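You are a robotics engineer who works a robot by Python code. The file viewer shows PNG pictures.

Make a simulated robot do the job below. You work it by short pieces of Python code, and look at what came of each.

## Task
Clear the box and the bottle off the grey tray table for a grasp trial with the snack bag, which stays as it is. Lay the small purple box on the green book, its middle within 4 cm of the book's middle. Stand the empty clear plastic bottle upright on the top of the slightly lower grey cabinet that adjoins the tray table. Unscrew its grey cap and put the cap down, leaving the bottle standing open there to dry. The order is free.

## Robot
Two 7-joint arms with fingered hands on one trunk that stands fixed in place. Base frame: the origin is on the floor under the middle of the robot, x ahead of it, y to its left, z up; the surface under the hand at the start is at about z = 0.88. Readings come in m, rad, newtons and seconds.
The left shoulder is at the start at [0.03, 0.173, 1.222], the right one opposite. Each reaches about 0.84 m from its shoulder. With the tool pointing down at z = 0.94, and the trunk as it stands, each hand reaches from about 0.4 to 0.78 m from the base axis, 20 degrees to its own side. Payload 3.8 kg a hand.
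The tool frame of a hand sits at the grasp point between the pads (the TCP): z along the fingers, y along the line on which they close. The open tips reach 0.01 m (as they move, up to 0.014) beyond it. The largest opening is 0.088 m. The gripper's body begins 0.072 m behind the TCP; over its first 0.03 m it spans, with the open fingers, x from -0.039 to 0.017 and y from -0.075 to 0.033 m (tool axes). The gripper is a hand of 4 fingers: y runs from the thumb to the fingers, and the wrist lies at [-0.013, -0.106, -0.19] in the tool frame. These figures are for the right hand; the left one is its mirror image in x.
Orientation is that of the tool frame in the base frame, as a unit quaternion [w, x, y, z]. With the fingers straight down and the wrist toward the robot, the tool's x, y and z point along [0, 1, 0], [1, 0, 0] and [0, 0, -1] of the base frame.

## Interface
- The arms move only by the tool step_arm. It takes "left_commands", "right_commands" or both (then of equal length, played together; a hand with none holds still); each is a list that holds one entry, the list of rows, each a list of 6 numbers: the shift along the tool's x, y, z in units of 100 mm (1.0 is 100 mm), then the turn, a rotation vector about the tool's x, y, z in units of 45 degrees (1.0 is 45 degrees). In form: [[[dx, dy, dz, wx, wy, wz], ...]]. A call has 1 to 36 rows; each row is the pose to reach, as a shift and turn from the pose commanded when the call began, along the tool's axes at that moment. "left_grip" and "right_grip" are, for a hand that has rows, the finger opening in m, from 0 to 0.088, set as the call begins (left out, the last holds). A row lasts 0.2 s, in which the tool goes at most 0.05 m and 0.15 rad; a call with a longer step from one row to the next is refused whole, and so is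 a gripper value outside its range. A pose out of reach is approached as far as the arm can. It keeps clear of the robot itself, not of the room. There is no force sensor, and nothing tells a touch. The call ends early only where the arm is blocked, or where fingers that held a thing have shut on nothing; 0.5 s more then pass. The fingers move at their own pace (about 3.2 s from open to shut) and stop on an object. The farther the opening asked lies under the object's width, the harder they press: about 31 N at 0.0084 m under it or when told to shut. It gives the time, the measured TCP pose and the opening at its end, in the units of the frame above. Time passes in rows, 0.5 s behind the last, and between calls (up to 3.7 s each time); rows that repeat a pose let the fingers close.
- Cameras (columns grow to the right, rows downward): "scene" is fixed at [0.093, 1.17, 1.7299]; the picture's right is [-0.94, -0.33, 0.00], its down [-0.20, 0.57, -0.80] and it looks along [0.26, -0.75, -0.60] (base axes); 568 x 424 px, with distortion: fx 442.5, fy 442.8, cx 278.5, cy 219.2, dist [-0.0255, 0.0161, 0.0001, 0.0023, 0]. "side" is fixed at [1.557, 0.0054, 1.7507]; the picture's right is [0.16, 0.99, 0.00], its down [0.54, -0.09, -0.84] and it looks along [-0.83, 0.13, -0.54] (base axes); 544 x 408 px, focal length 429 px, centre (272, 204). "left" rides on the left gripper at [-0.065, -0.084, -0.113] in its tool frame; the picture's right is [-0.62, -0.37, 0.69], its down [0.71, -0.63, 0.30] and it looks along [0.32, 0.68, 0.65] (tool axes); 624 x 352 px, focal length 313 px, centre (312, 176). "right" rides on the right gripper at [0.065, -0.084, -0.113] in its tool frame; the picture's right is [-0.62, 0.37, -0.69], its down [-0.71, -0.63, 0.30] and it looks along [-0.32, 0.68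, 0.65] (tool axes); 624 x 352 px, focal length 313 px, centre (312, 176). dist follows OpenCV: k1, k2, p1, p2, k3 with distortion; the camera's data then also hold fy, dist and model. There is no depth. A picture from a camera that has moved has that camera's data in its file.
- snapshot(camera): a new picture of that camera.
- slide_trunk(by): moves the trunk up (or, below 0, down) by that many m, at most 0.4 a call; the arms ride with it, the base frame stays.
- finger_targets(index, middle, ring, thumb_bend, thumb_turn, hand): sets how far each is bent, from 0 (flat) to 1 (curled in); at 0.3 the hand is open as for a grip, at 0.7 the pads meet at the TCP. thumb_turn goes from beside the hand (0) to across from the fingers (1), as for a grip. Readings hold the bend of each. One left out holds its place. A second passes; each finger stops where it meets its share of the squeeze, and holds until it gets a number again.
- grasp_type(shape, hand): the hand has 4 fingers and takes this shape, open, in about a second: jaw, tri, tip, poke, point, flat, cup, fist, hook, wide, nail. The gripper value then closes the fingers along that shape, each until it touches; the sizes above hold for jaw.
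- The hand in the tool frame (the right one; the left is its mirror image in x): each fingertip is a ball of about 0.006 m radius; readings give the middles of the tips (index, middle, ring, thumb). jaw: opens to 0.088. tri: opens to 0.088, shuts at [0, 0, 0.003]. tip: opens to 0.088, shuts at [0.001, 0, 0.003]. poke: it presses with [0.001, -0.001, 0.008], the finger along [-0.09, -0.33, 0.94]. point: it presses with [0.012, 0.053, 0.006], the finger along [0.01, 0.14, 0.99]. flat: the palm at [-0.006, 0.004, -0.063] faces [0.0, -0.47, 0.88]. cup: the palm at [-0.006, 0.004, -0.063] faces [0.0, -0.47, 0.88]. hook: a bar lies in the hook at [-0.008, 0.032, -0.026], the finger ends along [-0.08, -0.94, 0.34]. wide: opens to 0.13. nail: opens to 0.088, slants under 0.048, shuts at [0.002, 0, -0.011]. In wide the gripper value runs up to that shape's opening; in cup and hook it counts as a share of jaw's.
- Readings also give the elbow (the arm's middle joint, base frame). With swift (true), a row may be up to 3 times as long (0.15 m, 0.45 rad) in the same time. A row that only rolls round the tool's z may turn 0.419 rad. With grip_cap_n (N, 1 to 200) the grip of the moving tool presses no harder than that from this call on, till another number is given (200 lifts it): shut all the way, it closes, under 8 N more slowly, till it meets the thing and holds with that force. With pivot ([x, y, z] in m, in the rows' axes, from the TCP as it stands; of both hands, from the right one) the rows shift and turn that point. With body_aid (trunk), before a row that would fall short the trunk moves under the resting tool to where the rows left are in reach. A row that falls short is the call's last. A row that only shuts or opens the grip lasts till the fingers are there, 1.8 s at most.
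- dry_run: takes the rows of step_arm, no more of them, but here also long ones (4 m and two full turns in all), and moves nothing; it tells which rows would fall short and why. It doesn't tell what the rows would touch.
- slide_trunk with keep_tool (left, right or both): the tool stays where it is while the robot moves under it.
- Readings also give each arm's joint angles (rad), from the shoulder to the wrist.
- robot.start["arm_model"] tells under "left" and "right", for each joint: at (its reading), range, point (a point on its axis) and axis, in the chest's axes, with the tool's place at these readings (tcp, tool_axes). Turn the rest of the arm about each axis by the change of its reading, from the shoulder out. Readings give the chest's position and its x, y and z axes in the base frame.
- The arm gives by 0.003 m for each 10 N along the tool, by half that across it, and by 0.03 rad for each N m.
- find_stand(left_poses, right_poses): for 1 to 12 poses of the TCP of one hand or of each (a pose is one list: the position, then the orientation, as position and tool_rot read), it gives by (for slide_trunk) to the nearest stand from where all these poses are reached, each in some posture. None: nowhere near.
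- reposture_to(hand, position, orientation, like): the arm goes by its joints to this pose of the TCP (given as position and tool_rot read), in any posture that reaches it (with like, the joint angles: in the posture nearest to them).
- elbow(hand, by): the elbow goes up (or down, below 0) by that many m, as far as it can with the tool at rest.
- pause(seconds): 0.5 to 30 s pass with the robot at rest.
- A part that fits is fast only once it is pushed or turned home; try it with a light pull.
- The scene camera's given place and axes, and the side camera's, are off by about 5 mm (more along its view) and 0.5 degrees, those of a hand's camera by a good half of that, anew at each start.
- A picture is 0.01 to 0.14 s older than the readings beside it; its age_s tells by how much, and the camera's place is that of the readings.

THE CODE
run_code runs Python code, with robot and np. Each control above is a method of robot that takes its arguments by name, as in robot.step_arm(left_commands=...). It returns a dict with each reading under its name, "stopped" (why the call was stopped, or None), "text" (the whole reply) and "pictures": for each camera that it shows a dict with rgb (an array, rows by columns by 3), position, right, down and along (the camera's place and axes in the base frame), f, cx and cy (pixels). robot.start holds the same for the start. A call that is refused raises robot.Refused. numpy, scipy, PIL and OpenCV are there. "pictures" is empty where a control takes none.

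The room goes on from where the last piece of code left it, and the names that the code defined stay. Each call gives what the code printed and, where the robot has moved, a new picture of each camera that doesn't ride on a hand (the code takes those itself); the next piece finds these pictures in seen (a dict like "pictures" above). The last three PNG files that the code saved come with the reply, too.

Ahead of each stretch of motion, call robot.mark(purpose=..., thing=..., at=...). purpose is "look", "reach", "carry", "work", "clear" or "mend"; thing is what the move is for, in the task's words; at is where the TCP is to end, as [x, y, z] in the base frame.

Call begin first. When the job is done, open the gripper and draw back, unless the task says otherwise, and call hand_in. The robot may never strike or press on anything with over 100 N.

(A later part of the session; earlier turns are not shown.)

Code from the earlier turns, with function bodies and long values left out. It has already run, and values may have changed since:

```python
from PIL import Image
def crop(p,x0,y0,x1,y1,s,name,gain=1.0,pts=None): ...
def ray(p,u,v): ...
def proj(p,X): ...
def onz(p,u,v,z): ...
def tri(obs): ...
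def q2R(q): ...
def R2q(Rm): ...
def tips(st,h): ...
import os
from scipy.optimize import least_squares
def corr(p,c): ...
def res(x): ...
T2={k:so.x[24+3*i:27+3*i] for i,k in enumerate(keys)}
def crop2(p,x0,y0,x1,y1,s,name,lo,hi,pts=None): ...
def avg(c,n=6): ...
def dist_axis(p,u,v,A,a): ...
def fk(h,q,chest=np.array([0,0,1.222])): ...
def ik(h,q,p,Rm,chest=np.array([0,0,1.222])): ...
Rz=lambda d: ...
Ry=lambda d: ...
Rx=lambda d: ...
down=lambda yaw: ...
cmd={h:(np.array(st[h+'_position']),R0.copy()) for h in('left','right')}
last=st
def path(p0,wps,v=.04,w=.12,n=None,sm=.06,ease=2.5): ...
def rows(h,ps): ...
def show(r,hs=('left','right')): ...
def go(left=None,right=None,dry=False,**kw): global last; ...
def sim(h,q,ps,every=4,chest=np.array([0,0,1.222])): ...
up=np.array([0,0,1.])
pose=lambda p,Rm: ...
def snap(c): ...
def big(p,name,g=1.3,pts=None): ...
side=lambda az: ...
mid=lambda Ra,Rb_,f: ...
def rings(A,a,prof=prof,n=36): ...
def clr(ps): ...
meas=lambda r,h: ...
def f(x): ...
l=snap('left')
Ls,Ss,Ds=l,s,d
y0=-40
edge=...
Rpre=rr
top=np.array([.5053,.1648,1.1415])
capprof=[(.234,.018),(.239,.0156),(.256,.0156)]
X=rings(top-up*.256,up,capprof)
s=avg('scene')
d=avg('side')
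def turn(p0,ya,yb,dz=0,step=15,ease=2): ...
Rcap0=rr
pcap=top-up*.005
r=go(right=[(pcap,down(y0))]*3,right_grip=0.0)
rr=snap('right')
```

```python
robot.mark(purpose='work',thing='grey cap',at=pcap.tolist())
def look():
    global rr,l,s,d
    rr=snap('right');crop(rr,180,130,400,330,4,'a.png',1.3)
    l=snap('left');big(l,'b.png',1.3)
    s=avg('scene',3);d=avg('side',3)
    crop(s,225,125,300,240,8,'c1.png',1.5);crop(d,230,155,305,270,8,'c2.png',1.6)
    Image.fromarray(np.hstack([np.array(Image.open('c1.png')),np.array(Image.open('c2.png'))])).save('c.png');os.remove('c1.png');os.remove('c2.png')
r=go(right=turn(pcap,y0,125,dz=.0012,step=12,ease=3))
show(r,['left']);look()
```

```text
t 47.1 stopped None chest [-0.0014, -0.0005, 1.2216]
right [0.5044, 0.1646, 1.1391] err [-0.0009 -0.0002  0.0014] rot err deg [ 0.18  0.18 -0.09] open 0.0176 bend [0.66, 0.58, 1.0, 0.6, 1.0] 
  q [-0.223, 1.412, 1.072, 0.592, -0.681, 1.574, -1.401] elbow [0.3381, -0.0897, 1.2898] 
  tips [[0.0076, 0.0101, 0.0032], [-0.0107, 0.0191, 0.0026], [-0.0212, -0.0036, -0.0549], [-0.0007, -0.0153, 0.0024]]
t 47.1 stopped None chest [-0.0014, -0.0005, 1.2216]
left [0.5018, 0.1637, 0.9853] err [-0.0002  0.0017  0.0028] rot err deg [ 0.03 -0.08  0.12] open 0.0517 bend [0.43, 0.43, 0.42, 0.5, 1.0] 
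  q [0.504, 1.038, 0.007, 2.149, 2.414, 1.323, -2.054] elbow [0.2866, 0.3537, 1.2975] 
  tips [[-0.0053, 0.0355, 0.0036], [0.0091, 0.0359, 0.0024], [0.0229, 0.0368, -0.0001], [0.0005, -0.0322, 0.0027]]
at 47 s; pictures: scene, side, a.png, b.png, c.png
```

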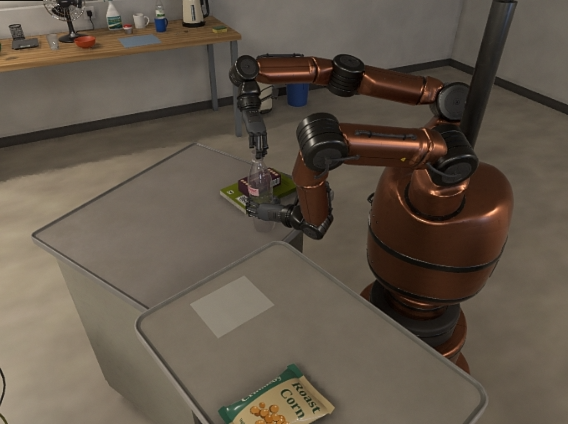

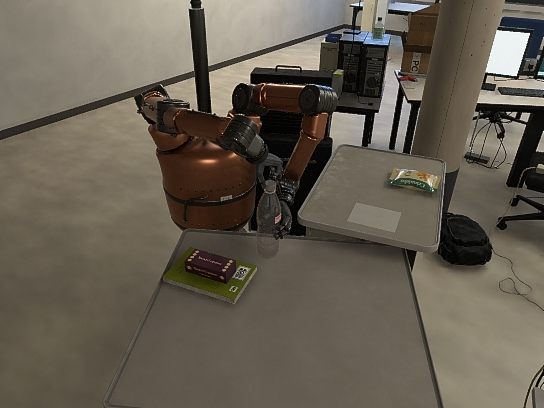

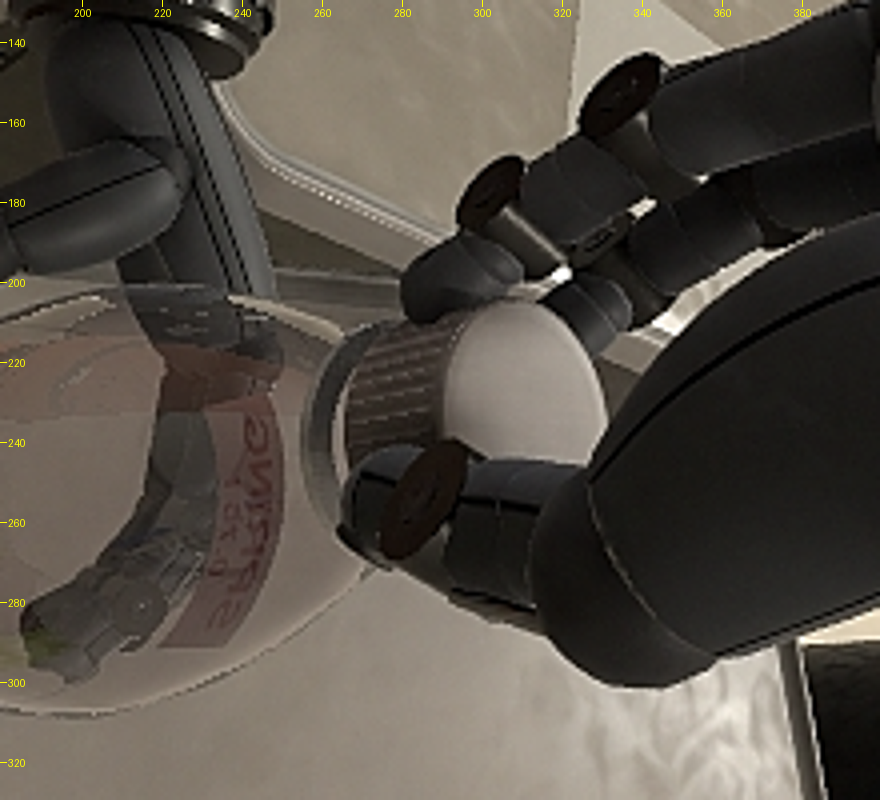

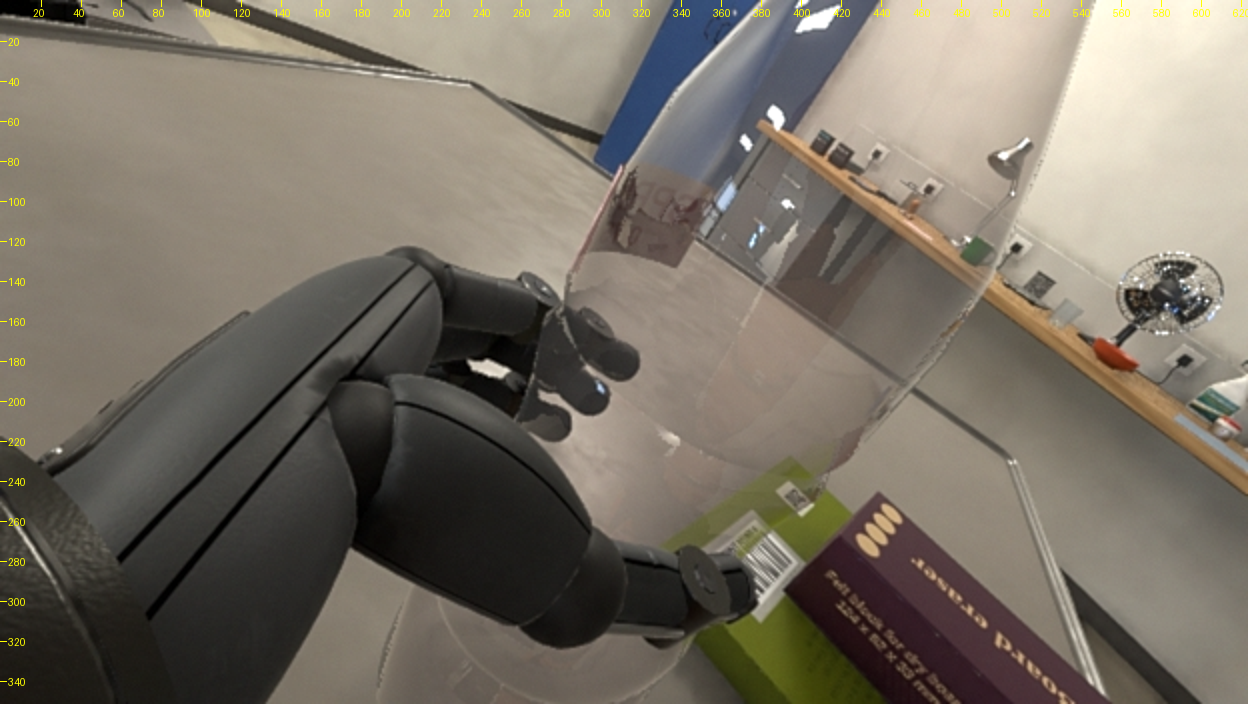

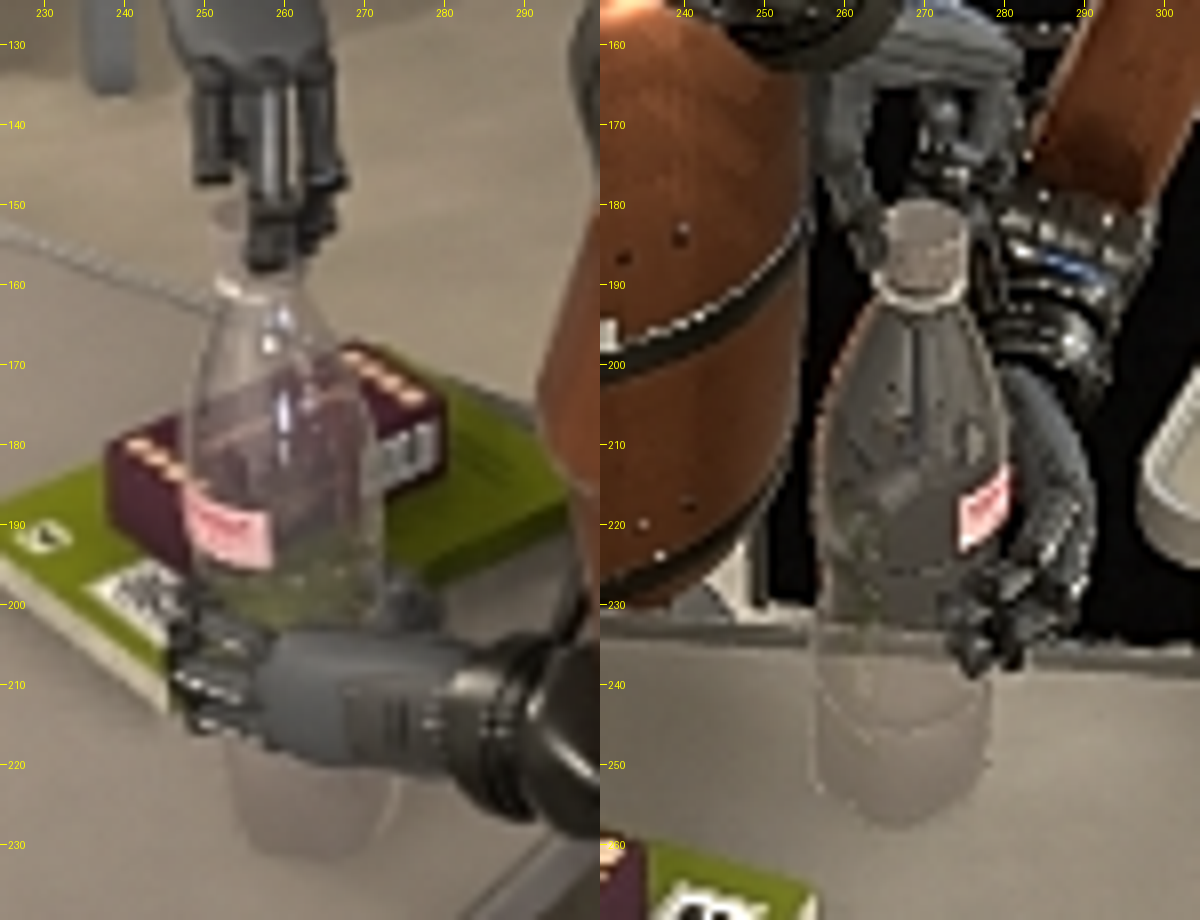

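```python
R1=avg('right',5)
crop(R1,240,185,340,285,9,'a.png',1.8)
crop(Rcap0,235,180,335,280,9,'b.png',1.6)
print(tri([(s,256.7,152.3),(d,270.2,182.6)]),onz(R1,310.5,233,1.141))
print(last['text'])
```

```text
(array([0.5084, 0.1725, 1.1422]), [array([ 0.1, -0. ]), array([0., 0.])]) [0.5095 0.1718 1.141 ]
time: 47.1
left_position: [0.5018, 0.1637, 0.9853]
left_tool_rot: [0.553, 0.354, 0.691, -0.304]
left_opening: 0.0517
left_shape: jaw
left_bend: [0.43, 0.43, 0.42, 0.5, 1.0]
left_fingertips: [[-0.0053, 0.0355, 0.0036], [0.0091, 0.0359, 0.0024], [0.0229, 0.0368, -0.0001], [0.0005, -0.0322, 0.0027]]
left_joint angles: [0.504, 1.038, 0.007, 2.149, 2.414, 1.323, -2.054]
left_elbow: [0.2866, 0.3537, 1.2975]
right_position: [0.5044, 0.1646, 1.1391]
right_tool_rot: [-0.001, -0.3, 0.954, 0.002]
right_opening: 0.0176
right_shape: tri
right_bend: [0.66, 0.58, 1.0, 0.6, 1.0]
right_fingertips: [[0.0076, 0.0101, 0.0032], [-0.0107, 0.0191, 0.0026], [-0.0212, -0.0036, -0.0549], [-0.0007, -0.0153, 0.0024]]
right_joint angles: [-0.223, 1.412, 1.072, 0.592, -0.681, 1.574, -1.401]
right_elbow: [0.3381, -0.0897, 1.2898]
right joints allow a turn about the tool's z of: [3.316, 0.0]
trunk travel left (down, up): [-0.229, 0.361]
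chest position: [-0.0014, -0.0005, 1.2216]
chest axes: [[1.0, 0.0, 0.0005], [0.0, 1.0, 0.0], [-0.0005, 0.0, 1.0]]
at 47 s; pictures: a.png, b.png
```

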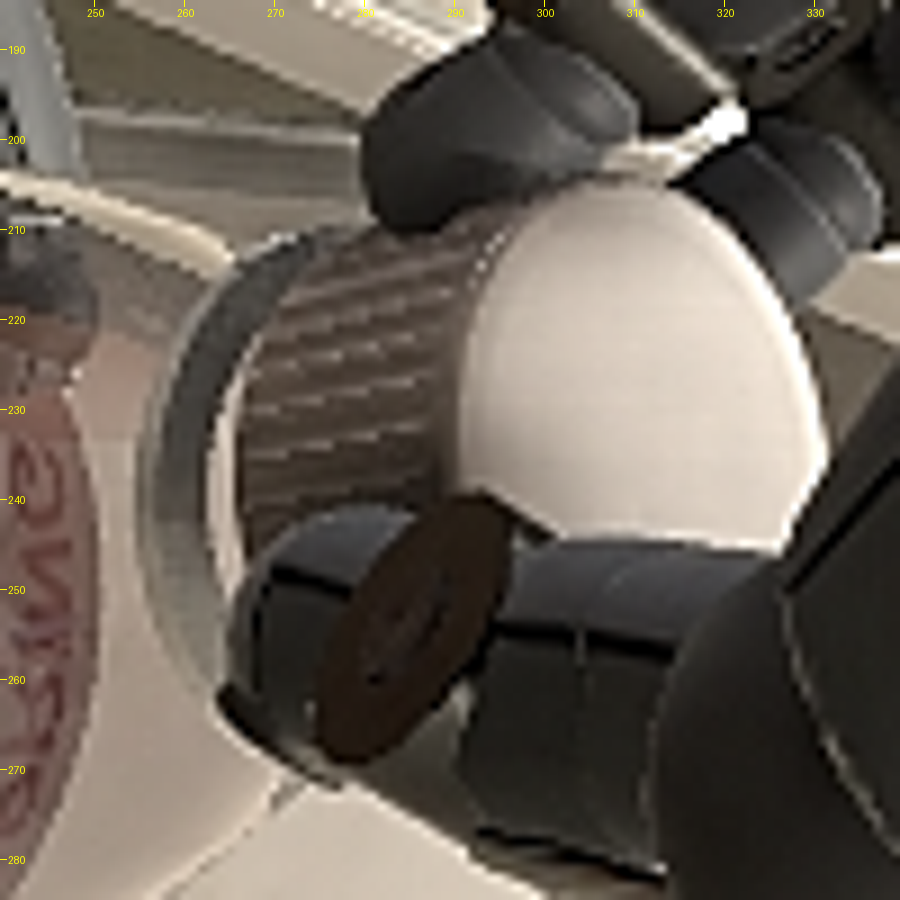

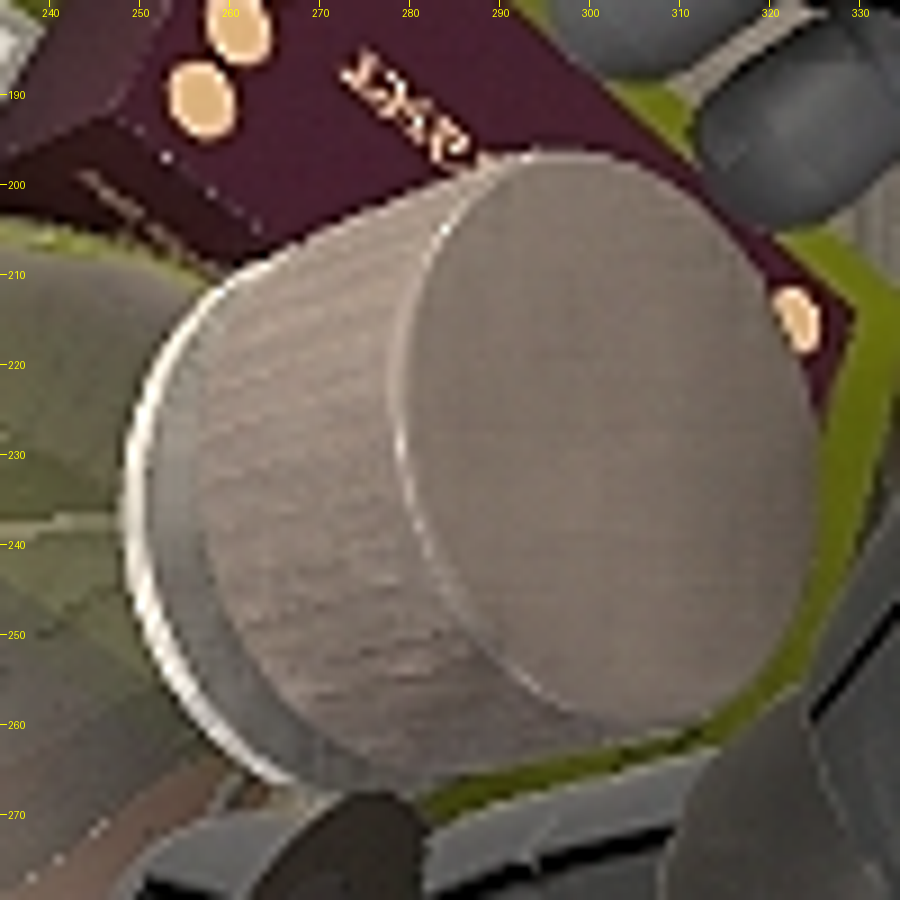

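```python
r=go(right=[cmd['right']],right_grip=.052)
show(r,['left']);look()
crop(rr,230,175,350,295,8,'a.png',1.6)
```

```text
t 48.4 stopped None chest [-0.001, -0.0004, 1.2216]
right [0.505, 0.1636, 1.1375] err [-0.0003 -0.0012 -0.0002] rot err deg [ 0.18  0.18 -0.09] open 0.0522 bend [0.46, 0.46, 0.95, 0.46, 0.99] 
  q [-0.218, 1.41, 1.072, 0.604, -0.681, 1.567, -1.398] elbow [0.3389, -0.0913, 1.2898] 
  tips [[0.008, 0.0317, 0.0034], [-0.0079, 0.0318, 0.0025], [-0.0209, -0.006, -0.0473], [-0.0001, -0.033, 0.0021]]
t 48.4 stopped None chest [-0.001, -0.0004, 1.2216]
left [0.5029, 0.1613, 0.9846] err [ 0.0009 -0.0007  0.0021] rot err deg [ 0.14 -0.22  0.06] open 0.0515 bend [0.43, 0.43, 0.43, 0.51, 0.99] 
  q [0.503, 1.038, 0.007, 2.147, 2.412, 1.323, -2.056] elbow [0.2866, 0.3537, 1.2975] 
  tips [[-0.0053, 0.0355, 0.0036], [0.0091, 0.0359, 0.0024], [0.0216, 0.0374, 0.0002], [0.0005, -0.0322, 0.0027]]
at 48 s; pictures: scene, side, b.png, c.png, a.png
```

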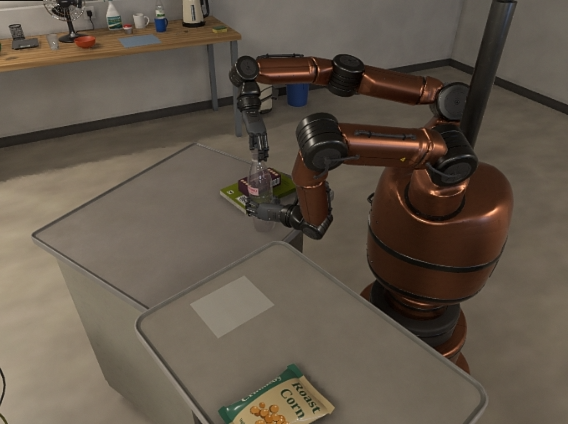

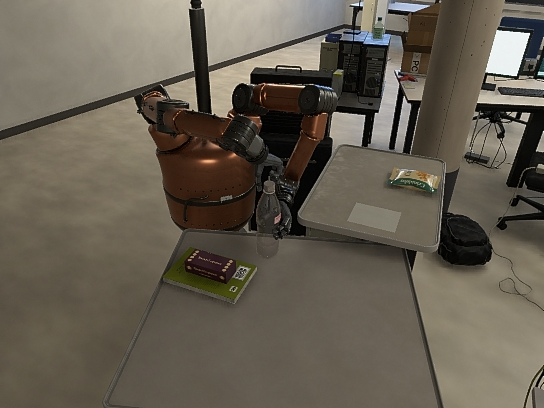

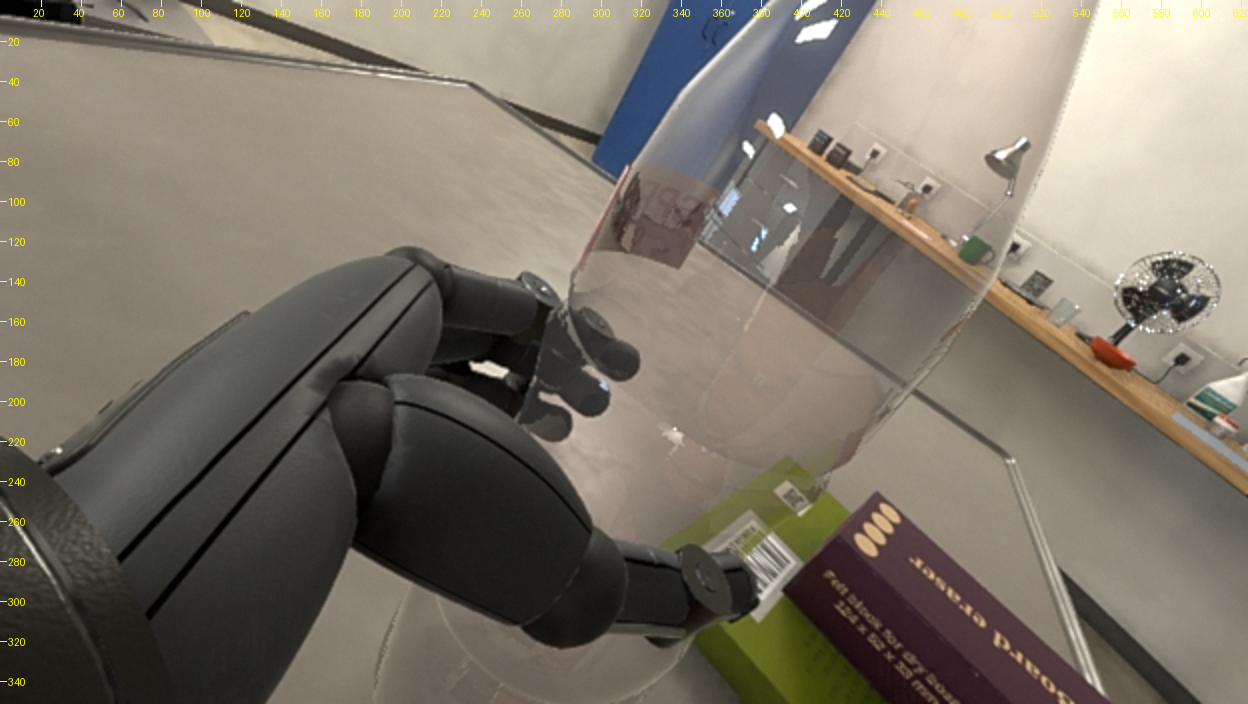

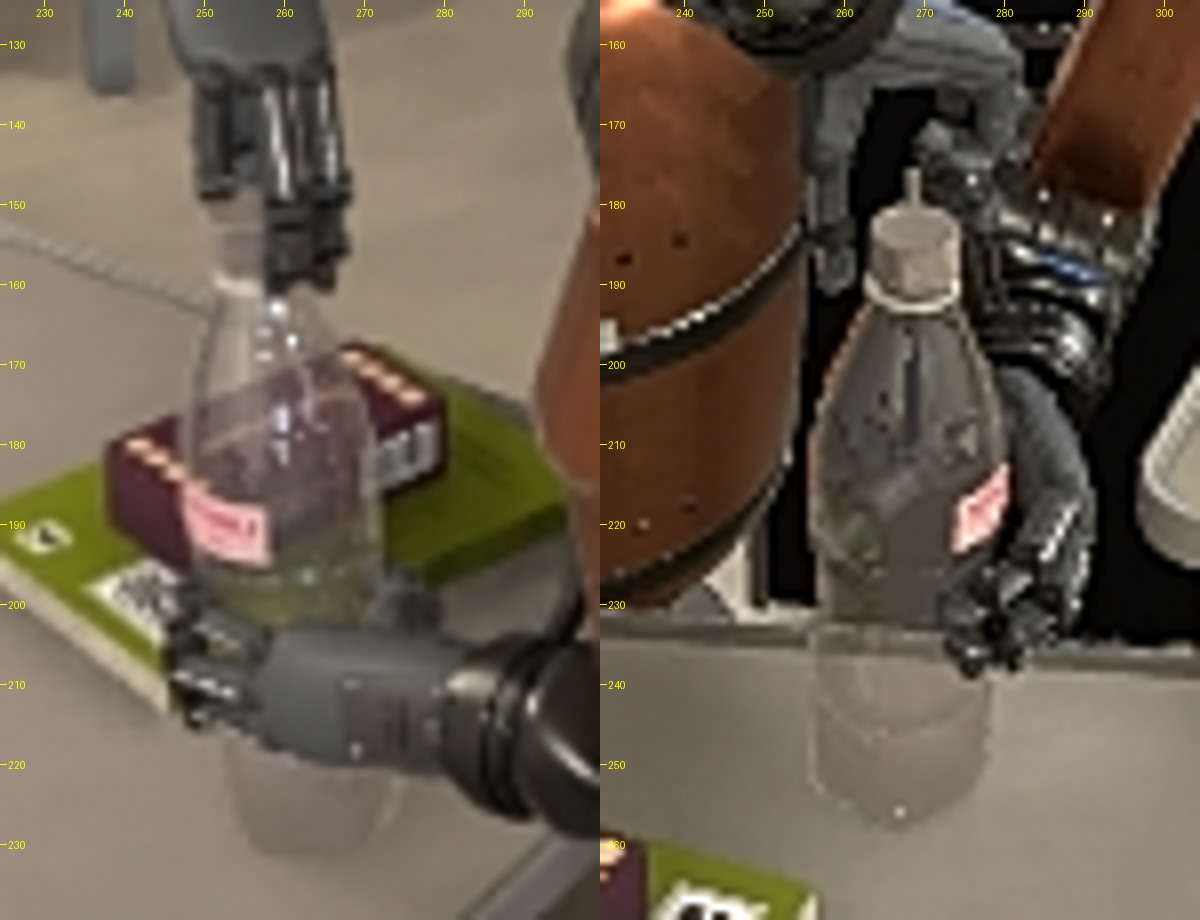

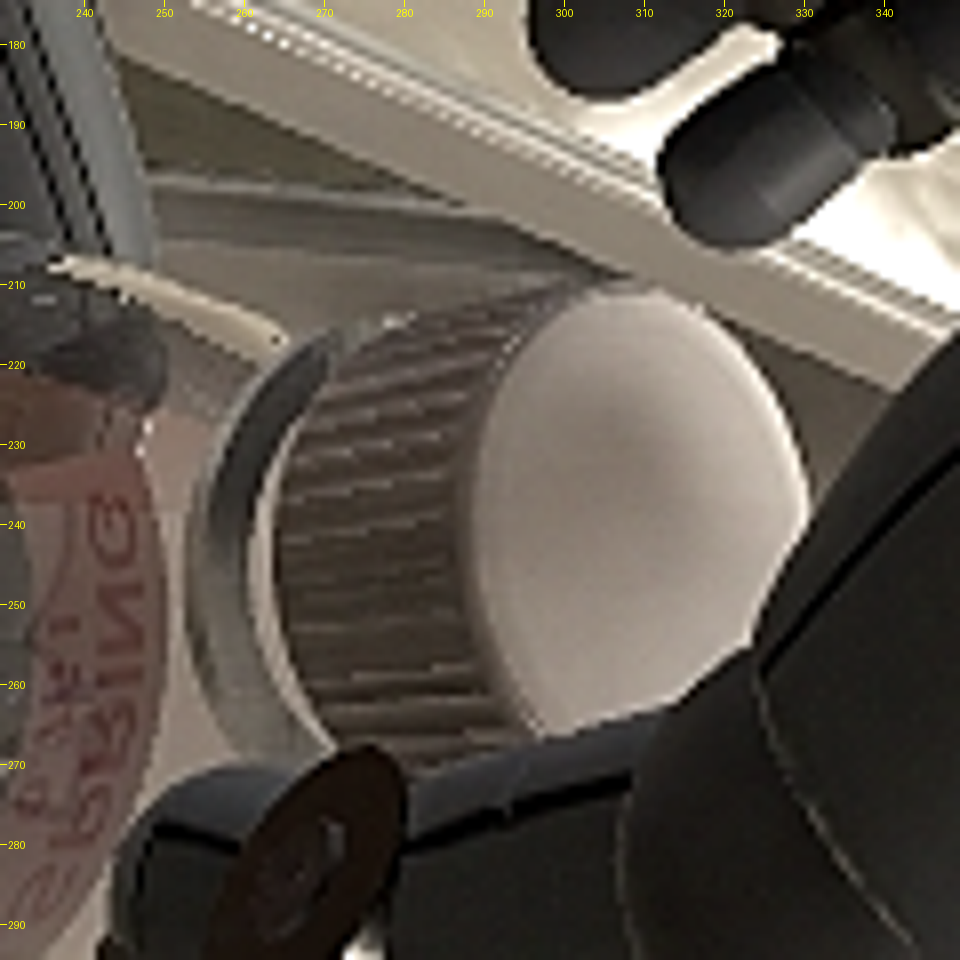

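```python
Ra=rr
edgeA=[(286.3,240),(287.8,227),(292,218.5),(299,211.5),(307,209.3),(317,212.5),(325.5,222.5),(330.7,238),(288.5,254),(294.5,266)]
top,e=tri([(s,256.8,151.7),(d,269,182.5),(rr,309,240)]);print(top,e)
pcap=top-up*.0055
def back(pa,pb_,ya,yb,step=19,ease=2):
    ps=turn(pa,ya,yb,0,step,ease);n=len(ps)
    return [(pa+(pb_-pa)*min(1,(i+1)/(n*.6)),Rm) for i,(p,Rm) in enumerate(ps)]
y0=-45
try:
    r=go(right=back(cmd['right'][0],pcap,125,y0))
except robot.Refused as ex:
    print(ex)
look();crop(rr,230,175,350,295,8,'a.png',1.6)
```

```text
[0.5105 0.1682 1.1423] [array([-0.2, -0.3]), array([-0.1,  0.5]), array([ 0.9, -3.2])]
t 51.1 stopped None chest [-0.0002, -0.0007, 1.2231]
right [0.5104, 0.1675, 1.1372] err [-0.0001 -0.0007  0.0004] rot err deg [0.   0.   0.03] open 0.0518 bend [0.46, 0.46, 0.95, 0.46, 0.99] 
  q [-0.833, 1.162, -0.047, 1.004, -0.862, 1.377, 1.864] elbow [0.2404, 0.0068, 1.3944] 
  tips [[0.008, 0.0317, 0.0034], [-0.0068, 0.031, 0.0039], [-0.0209, -0.006, -0.0473], [-0.0001, -0.033, 0.0021]]
at 51 s; pictures: scene, side, b.png, c.png, a.png
```

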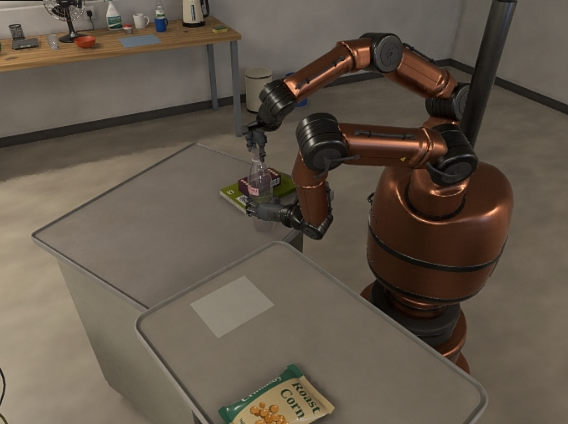

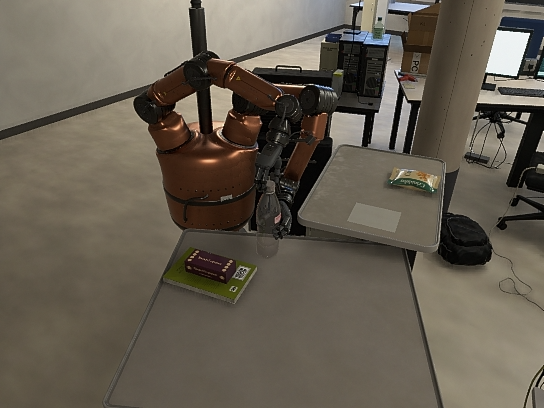

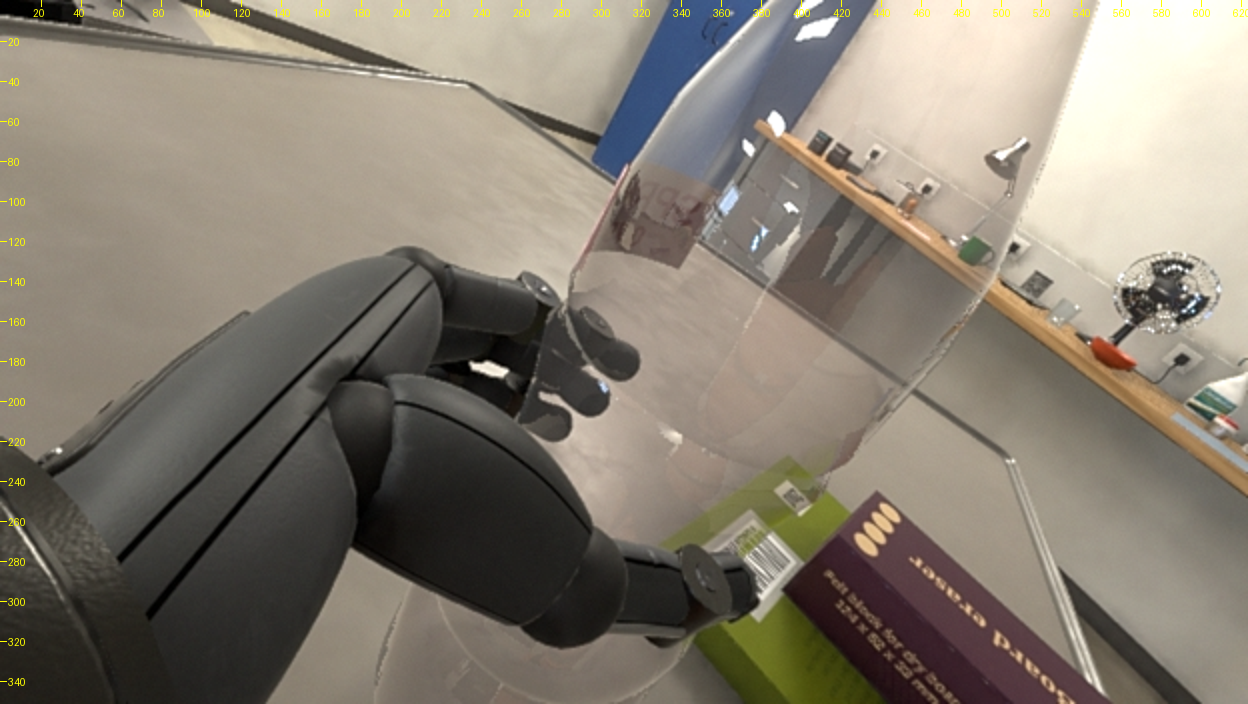

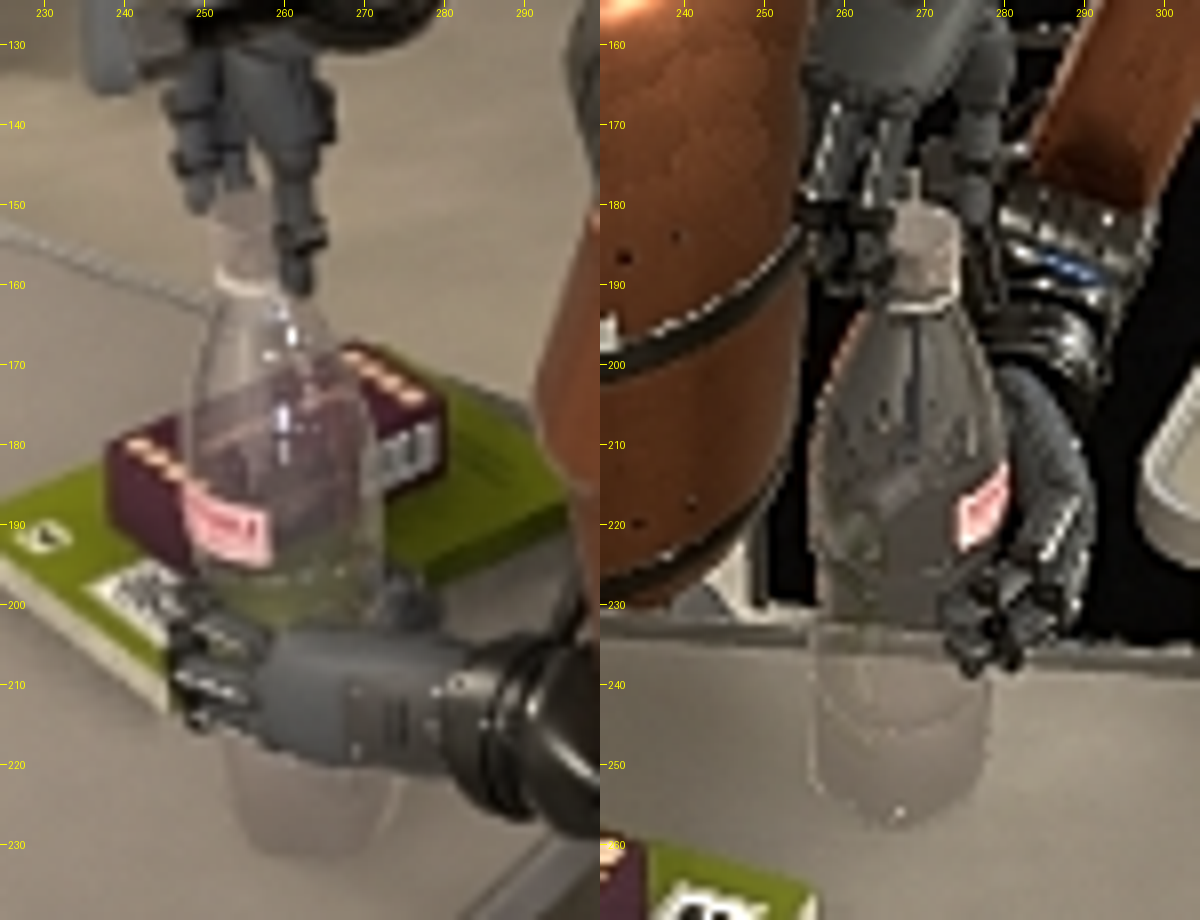

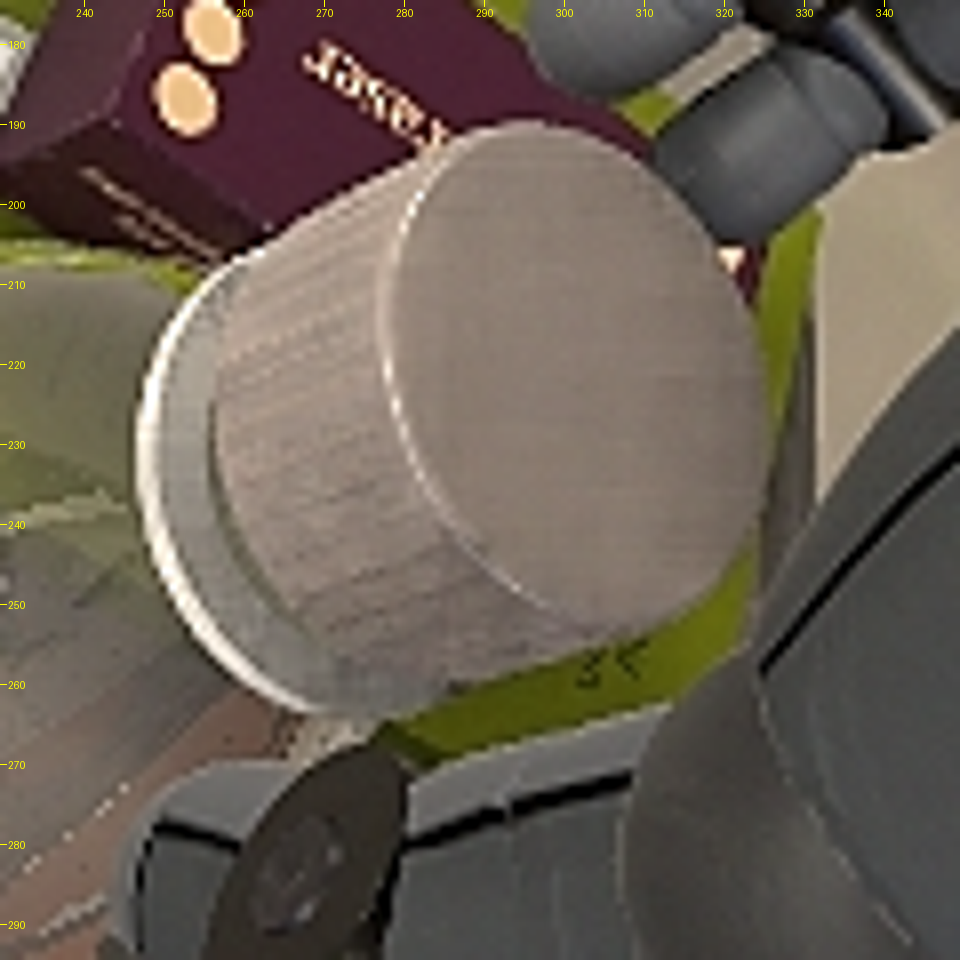

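```python
Rb2=rr
edgeB=[(276.3,212),(278.5,201.5),(285,193),(295.5,189.4),(307,193),(318,203.5),(324.5,217),(325.7,230),(322.5,242),(315,250.5),(305,254),(294,250),(284,240),(278,225)]
def fitcap(views,x0=None,rad=None):
    def f(x):
        n=np.array([x[4],x[5],1.]);n/=np.linalg.norm(n);o_=[]
        for p,ed in views:
            for u,v in ed:
                o,dd=ray(p,u,v);X=o+dd*((x[:3]-o)@n)/(dd@n);o_.append((np.linalg.norm(X-x[:3])-x[3])/.0003)
        o_+=[(x[4]-.02)/.03,(x[5]-.02)/.03]
        if rad:o_.append((x[3]-rad)/.0001)
        return o_
    so=least_squares(f,[*top,.0153,0,0]);return so.x,np.abs(so.fun).max()
x,e=fitcap([(Ra,edgeA),(Rb2,edgeB)]);print(x,e)
print(tri([(Ra,309,240),(Rb2,301,221.7)]))
p_,R_=meas(last,'right');print(R_.T@(x[:3]-p_))
```

```text
[ 0.5147  0.1672  1.1431  0.0159  0.0224 -0.008 ] 5.738564496581208
(array([0.5135, 0.1675, 1.1421]), [array([1.5, 3.4]), array([0.4, 3.7])])
[ 0.0028  0.0033 -0.0059]
at 51 s; pictures: none, as the robot has not moved
```

```python
top=np.array([.513,.1678,1.1425]);pcap=top-up*.0055
r=go(right=[(pcap,down(y0))]*3,right_grip=0.0,grip_cap_n=14)
r0=snap('right');crop(r0,230,175,350,295,5,'c1.png',1.6);im0=np.array(Image.open('c1.png'))
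assert .024<r['right_opening']<.034
ps=turn(pcap,y0,118,dz=.0016,step=12,ease=3);n=len(ps)
ps=[(p+np.array([-.001,0,0])*(i+1)/n,Rm) for i,(p,Rm) in enumerate(ps)]
r=go(right=ps);show(r,['left']);look()
crop(rr,230,175,350,295,5,'a.png',1.6);Image.fromarray(np.hstack([im0,np.array(Image.open('a.png'))])).save('a.png')
```

```text
t 52.2 stopped None chest [-0.0002, -0.0004, 1.2231]
right [0.5128, 0.1688, 1.1394] err [-0.0002  0.001   0.0024] rot err deg [0.   0.   0.03] open 0.0273 bend [0.59, 0.58, 0.95, 0.55, 1.0] 
  q [-0.829, 1.169, -0.047, 0.988, -0.862, 1.381, 1.852] elbow [0.2412, 0.0094, 1.3872] 
  tips [[0.0084, 0.019, 0.003], [-0.006, 0.0172, 0.0044], [-0.0209, -0.006, -0.0473], [-0.0004, -0.0219, 0.0025]]
t 56.0 stopped None chest [-0.0009, 0.0001, 1.222]
right [0.5117, 0.1675, 1.139] err [-0.0003 -0.0003  0.0004] rot err deg [ 0.22  0.06 -0.12] open 0.0225 bend [0.61, 0.6, 1.0, 0.57, 1.0] 
  q [-0.19, 1.381, 1.042, 0.67, -0.661, 1.468, -1.29] elbow [0.3387, -0.1016, 1.2941] 
  tips [[0.0085, 0.0152, 0.0033], [-0.0075, 0.0169, 0.0044], [-0.0211, -0.0024, -0.0556], [-0.0003, -0.0198, 0.0025]]
t 56.0 stopped None chest [-0.0009, 0.0001, 1.222]
left [0.5036, 0.1622, 0.9846] err [0.0016 0.0002 0.0021] rot err deg [ 0.18 -0.34  0.16] open 0.0527 bend [0.42, 0.43, 0.43, 0.49, 0.99] 
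  q [0.503, 1.042, 0.007, 2.147, 2.414, 1.328, -2.059] elbow [0.2901, 0.3531, 1.2999] 
  tips [[-0.0053, 0.0355, 0.0036], [0.0091, 0.0359, 0.0024], [0.0216, 0.0374, 0.0002], [-0.0004, -0.0337, 0.003]]
at 56 s; pictures: scene, side, b.png, c.png, a.png
```

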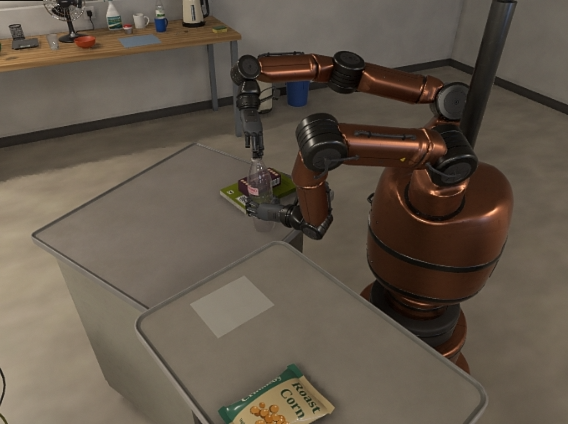

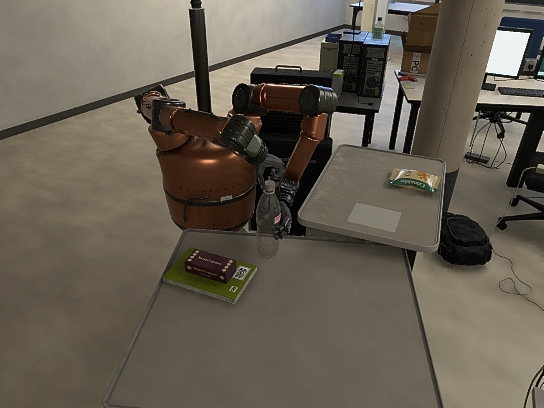

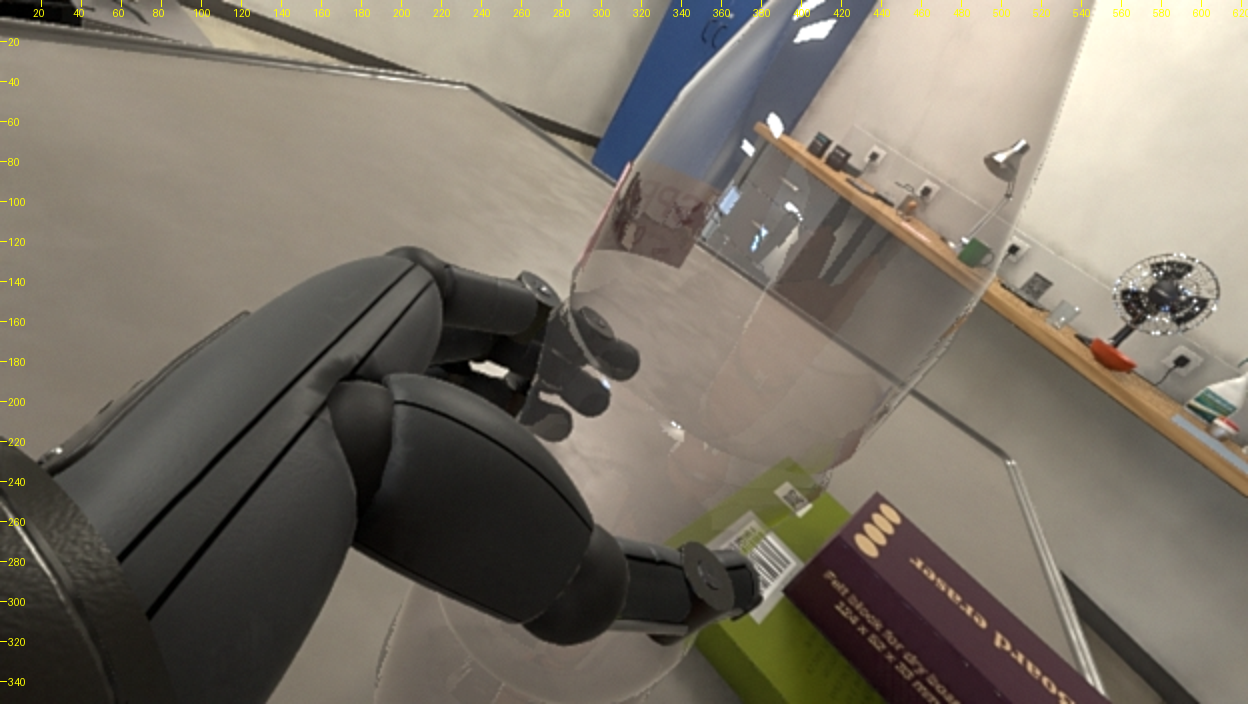

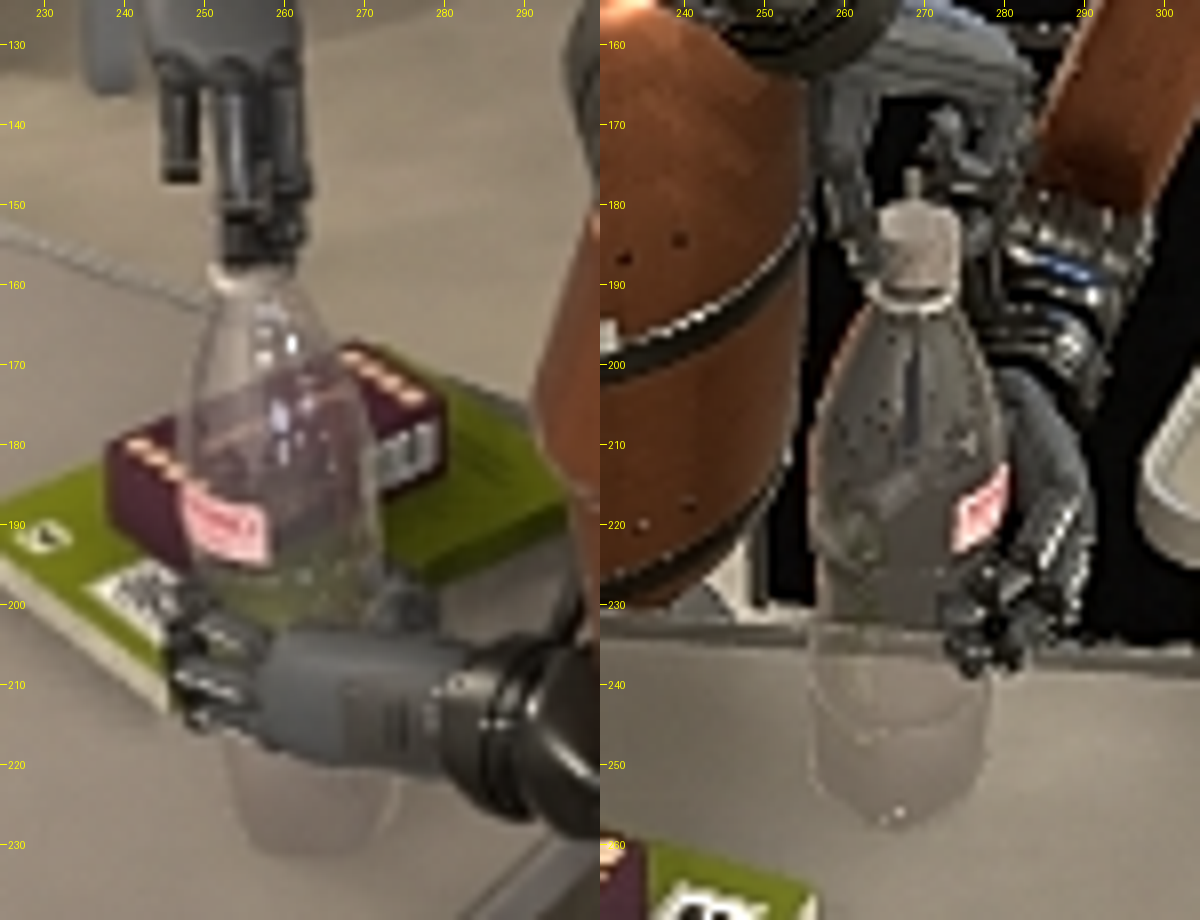

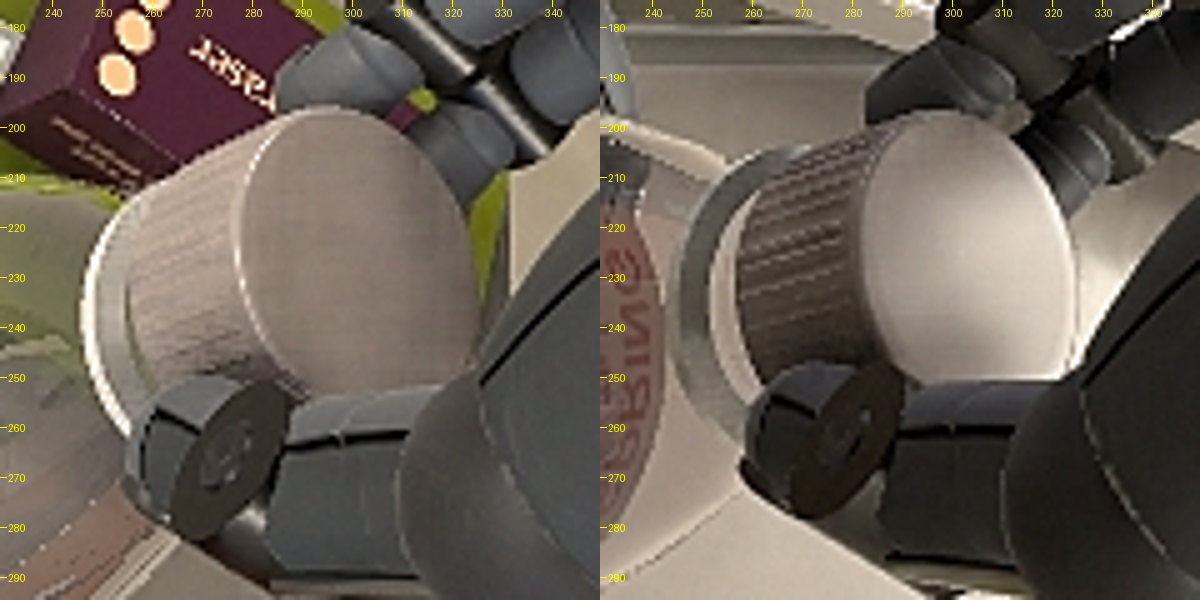

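```python
im0=np.array(Image.open('a.png'))[:,600:]
p0,Rr=cmd['right']
r=go(right=[(p0+up*.002,Rr),(p0+up*.004,Rr)]);show(r,['left']);look()
crop(rr,230,175,350,295,5,'a.png',1.6);Image.fromarray(np.hstack([im0,np.array(Image.open('a.png'))])).save('a.png')
```

```text
t 56.7 stopped None chest [-0.0008, 0.0002, 1.222]
right [0.5129, 0.1662, 1.1432] err [ 0.0009 -0.0016  0.0006] rot err deg [ 0.11  0.03 -0.23] open 0.0225 bend [0.61, 0.6, 1.0, 0.57, 1.0] 
  q [-0.197, 1.375, 1.04, 0.663, -0.66, 1.475, -1.286] elbow [0.3371, -0.1, 1.2965] 
  tips [[0.0085, 0.0152, 0.0033], [-0.0075, 0.0169, 0.0044], [-0.0211, -0.0024, -0.0556], [-0.0003, -0.0198, 0.0025]]
t 56.7 stopped None chest [-0.0008, 0.0002, 1.222]
left [0.5035, 0.1622, 0.9845] err [0.0015 0.0002 0.002 ] rot err deg [ 0.18 -0.34  0.16] open 0.0527 bend [0.42, 0.43, 0.43, 0.49, 0.99] 
  q [0.503, 1.042, 0.007, 2.147, 2.414, 1.328, -2.059] elbow [0.2909, 0.3525, 1.2991] 
  tips [[-0.0053, 0.0355, 0.0036], [0.0091, 0.0359, 0.0024], [0.0216, 0.0374, 0.0002], [-0.0004, -0.0337, 0.003]]
at 57 s; pictures: scene, side, b.png, c.png, a.png
```

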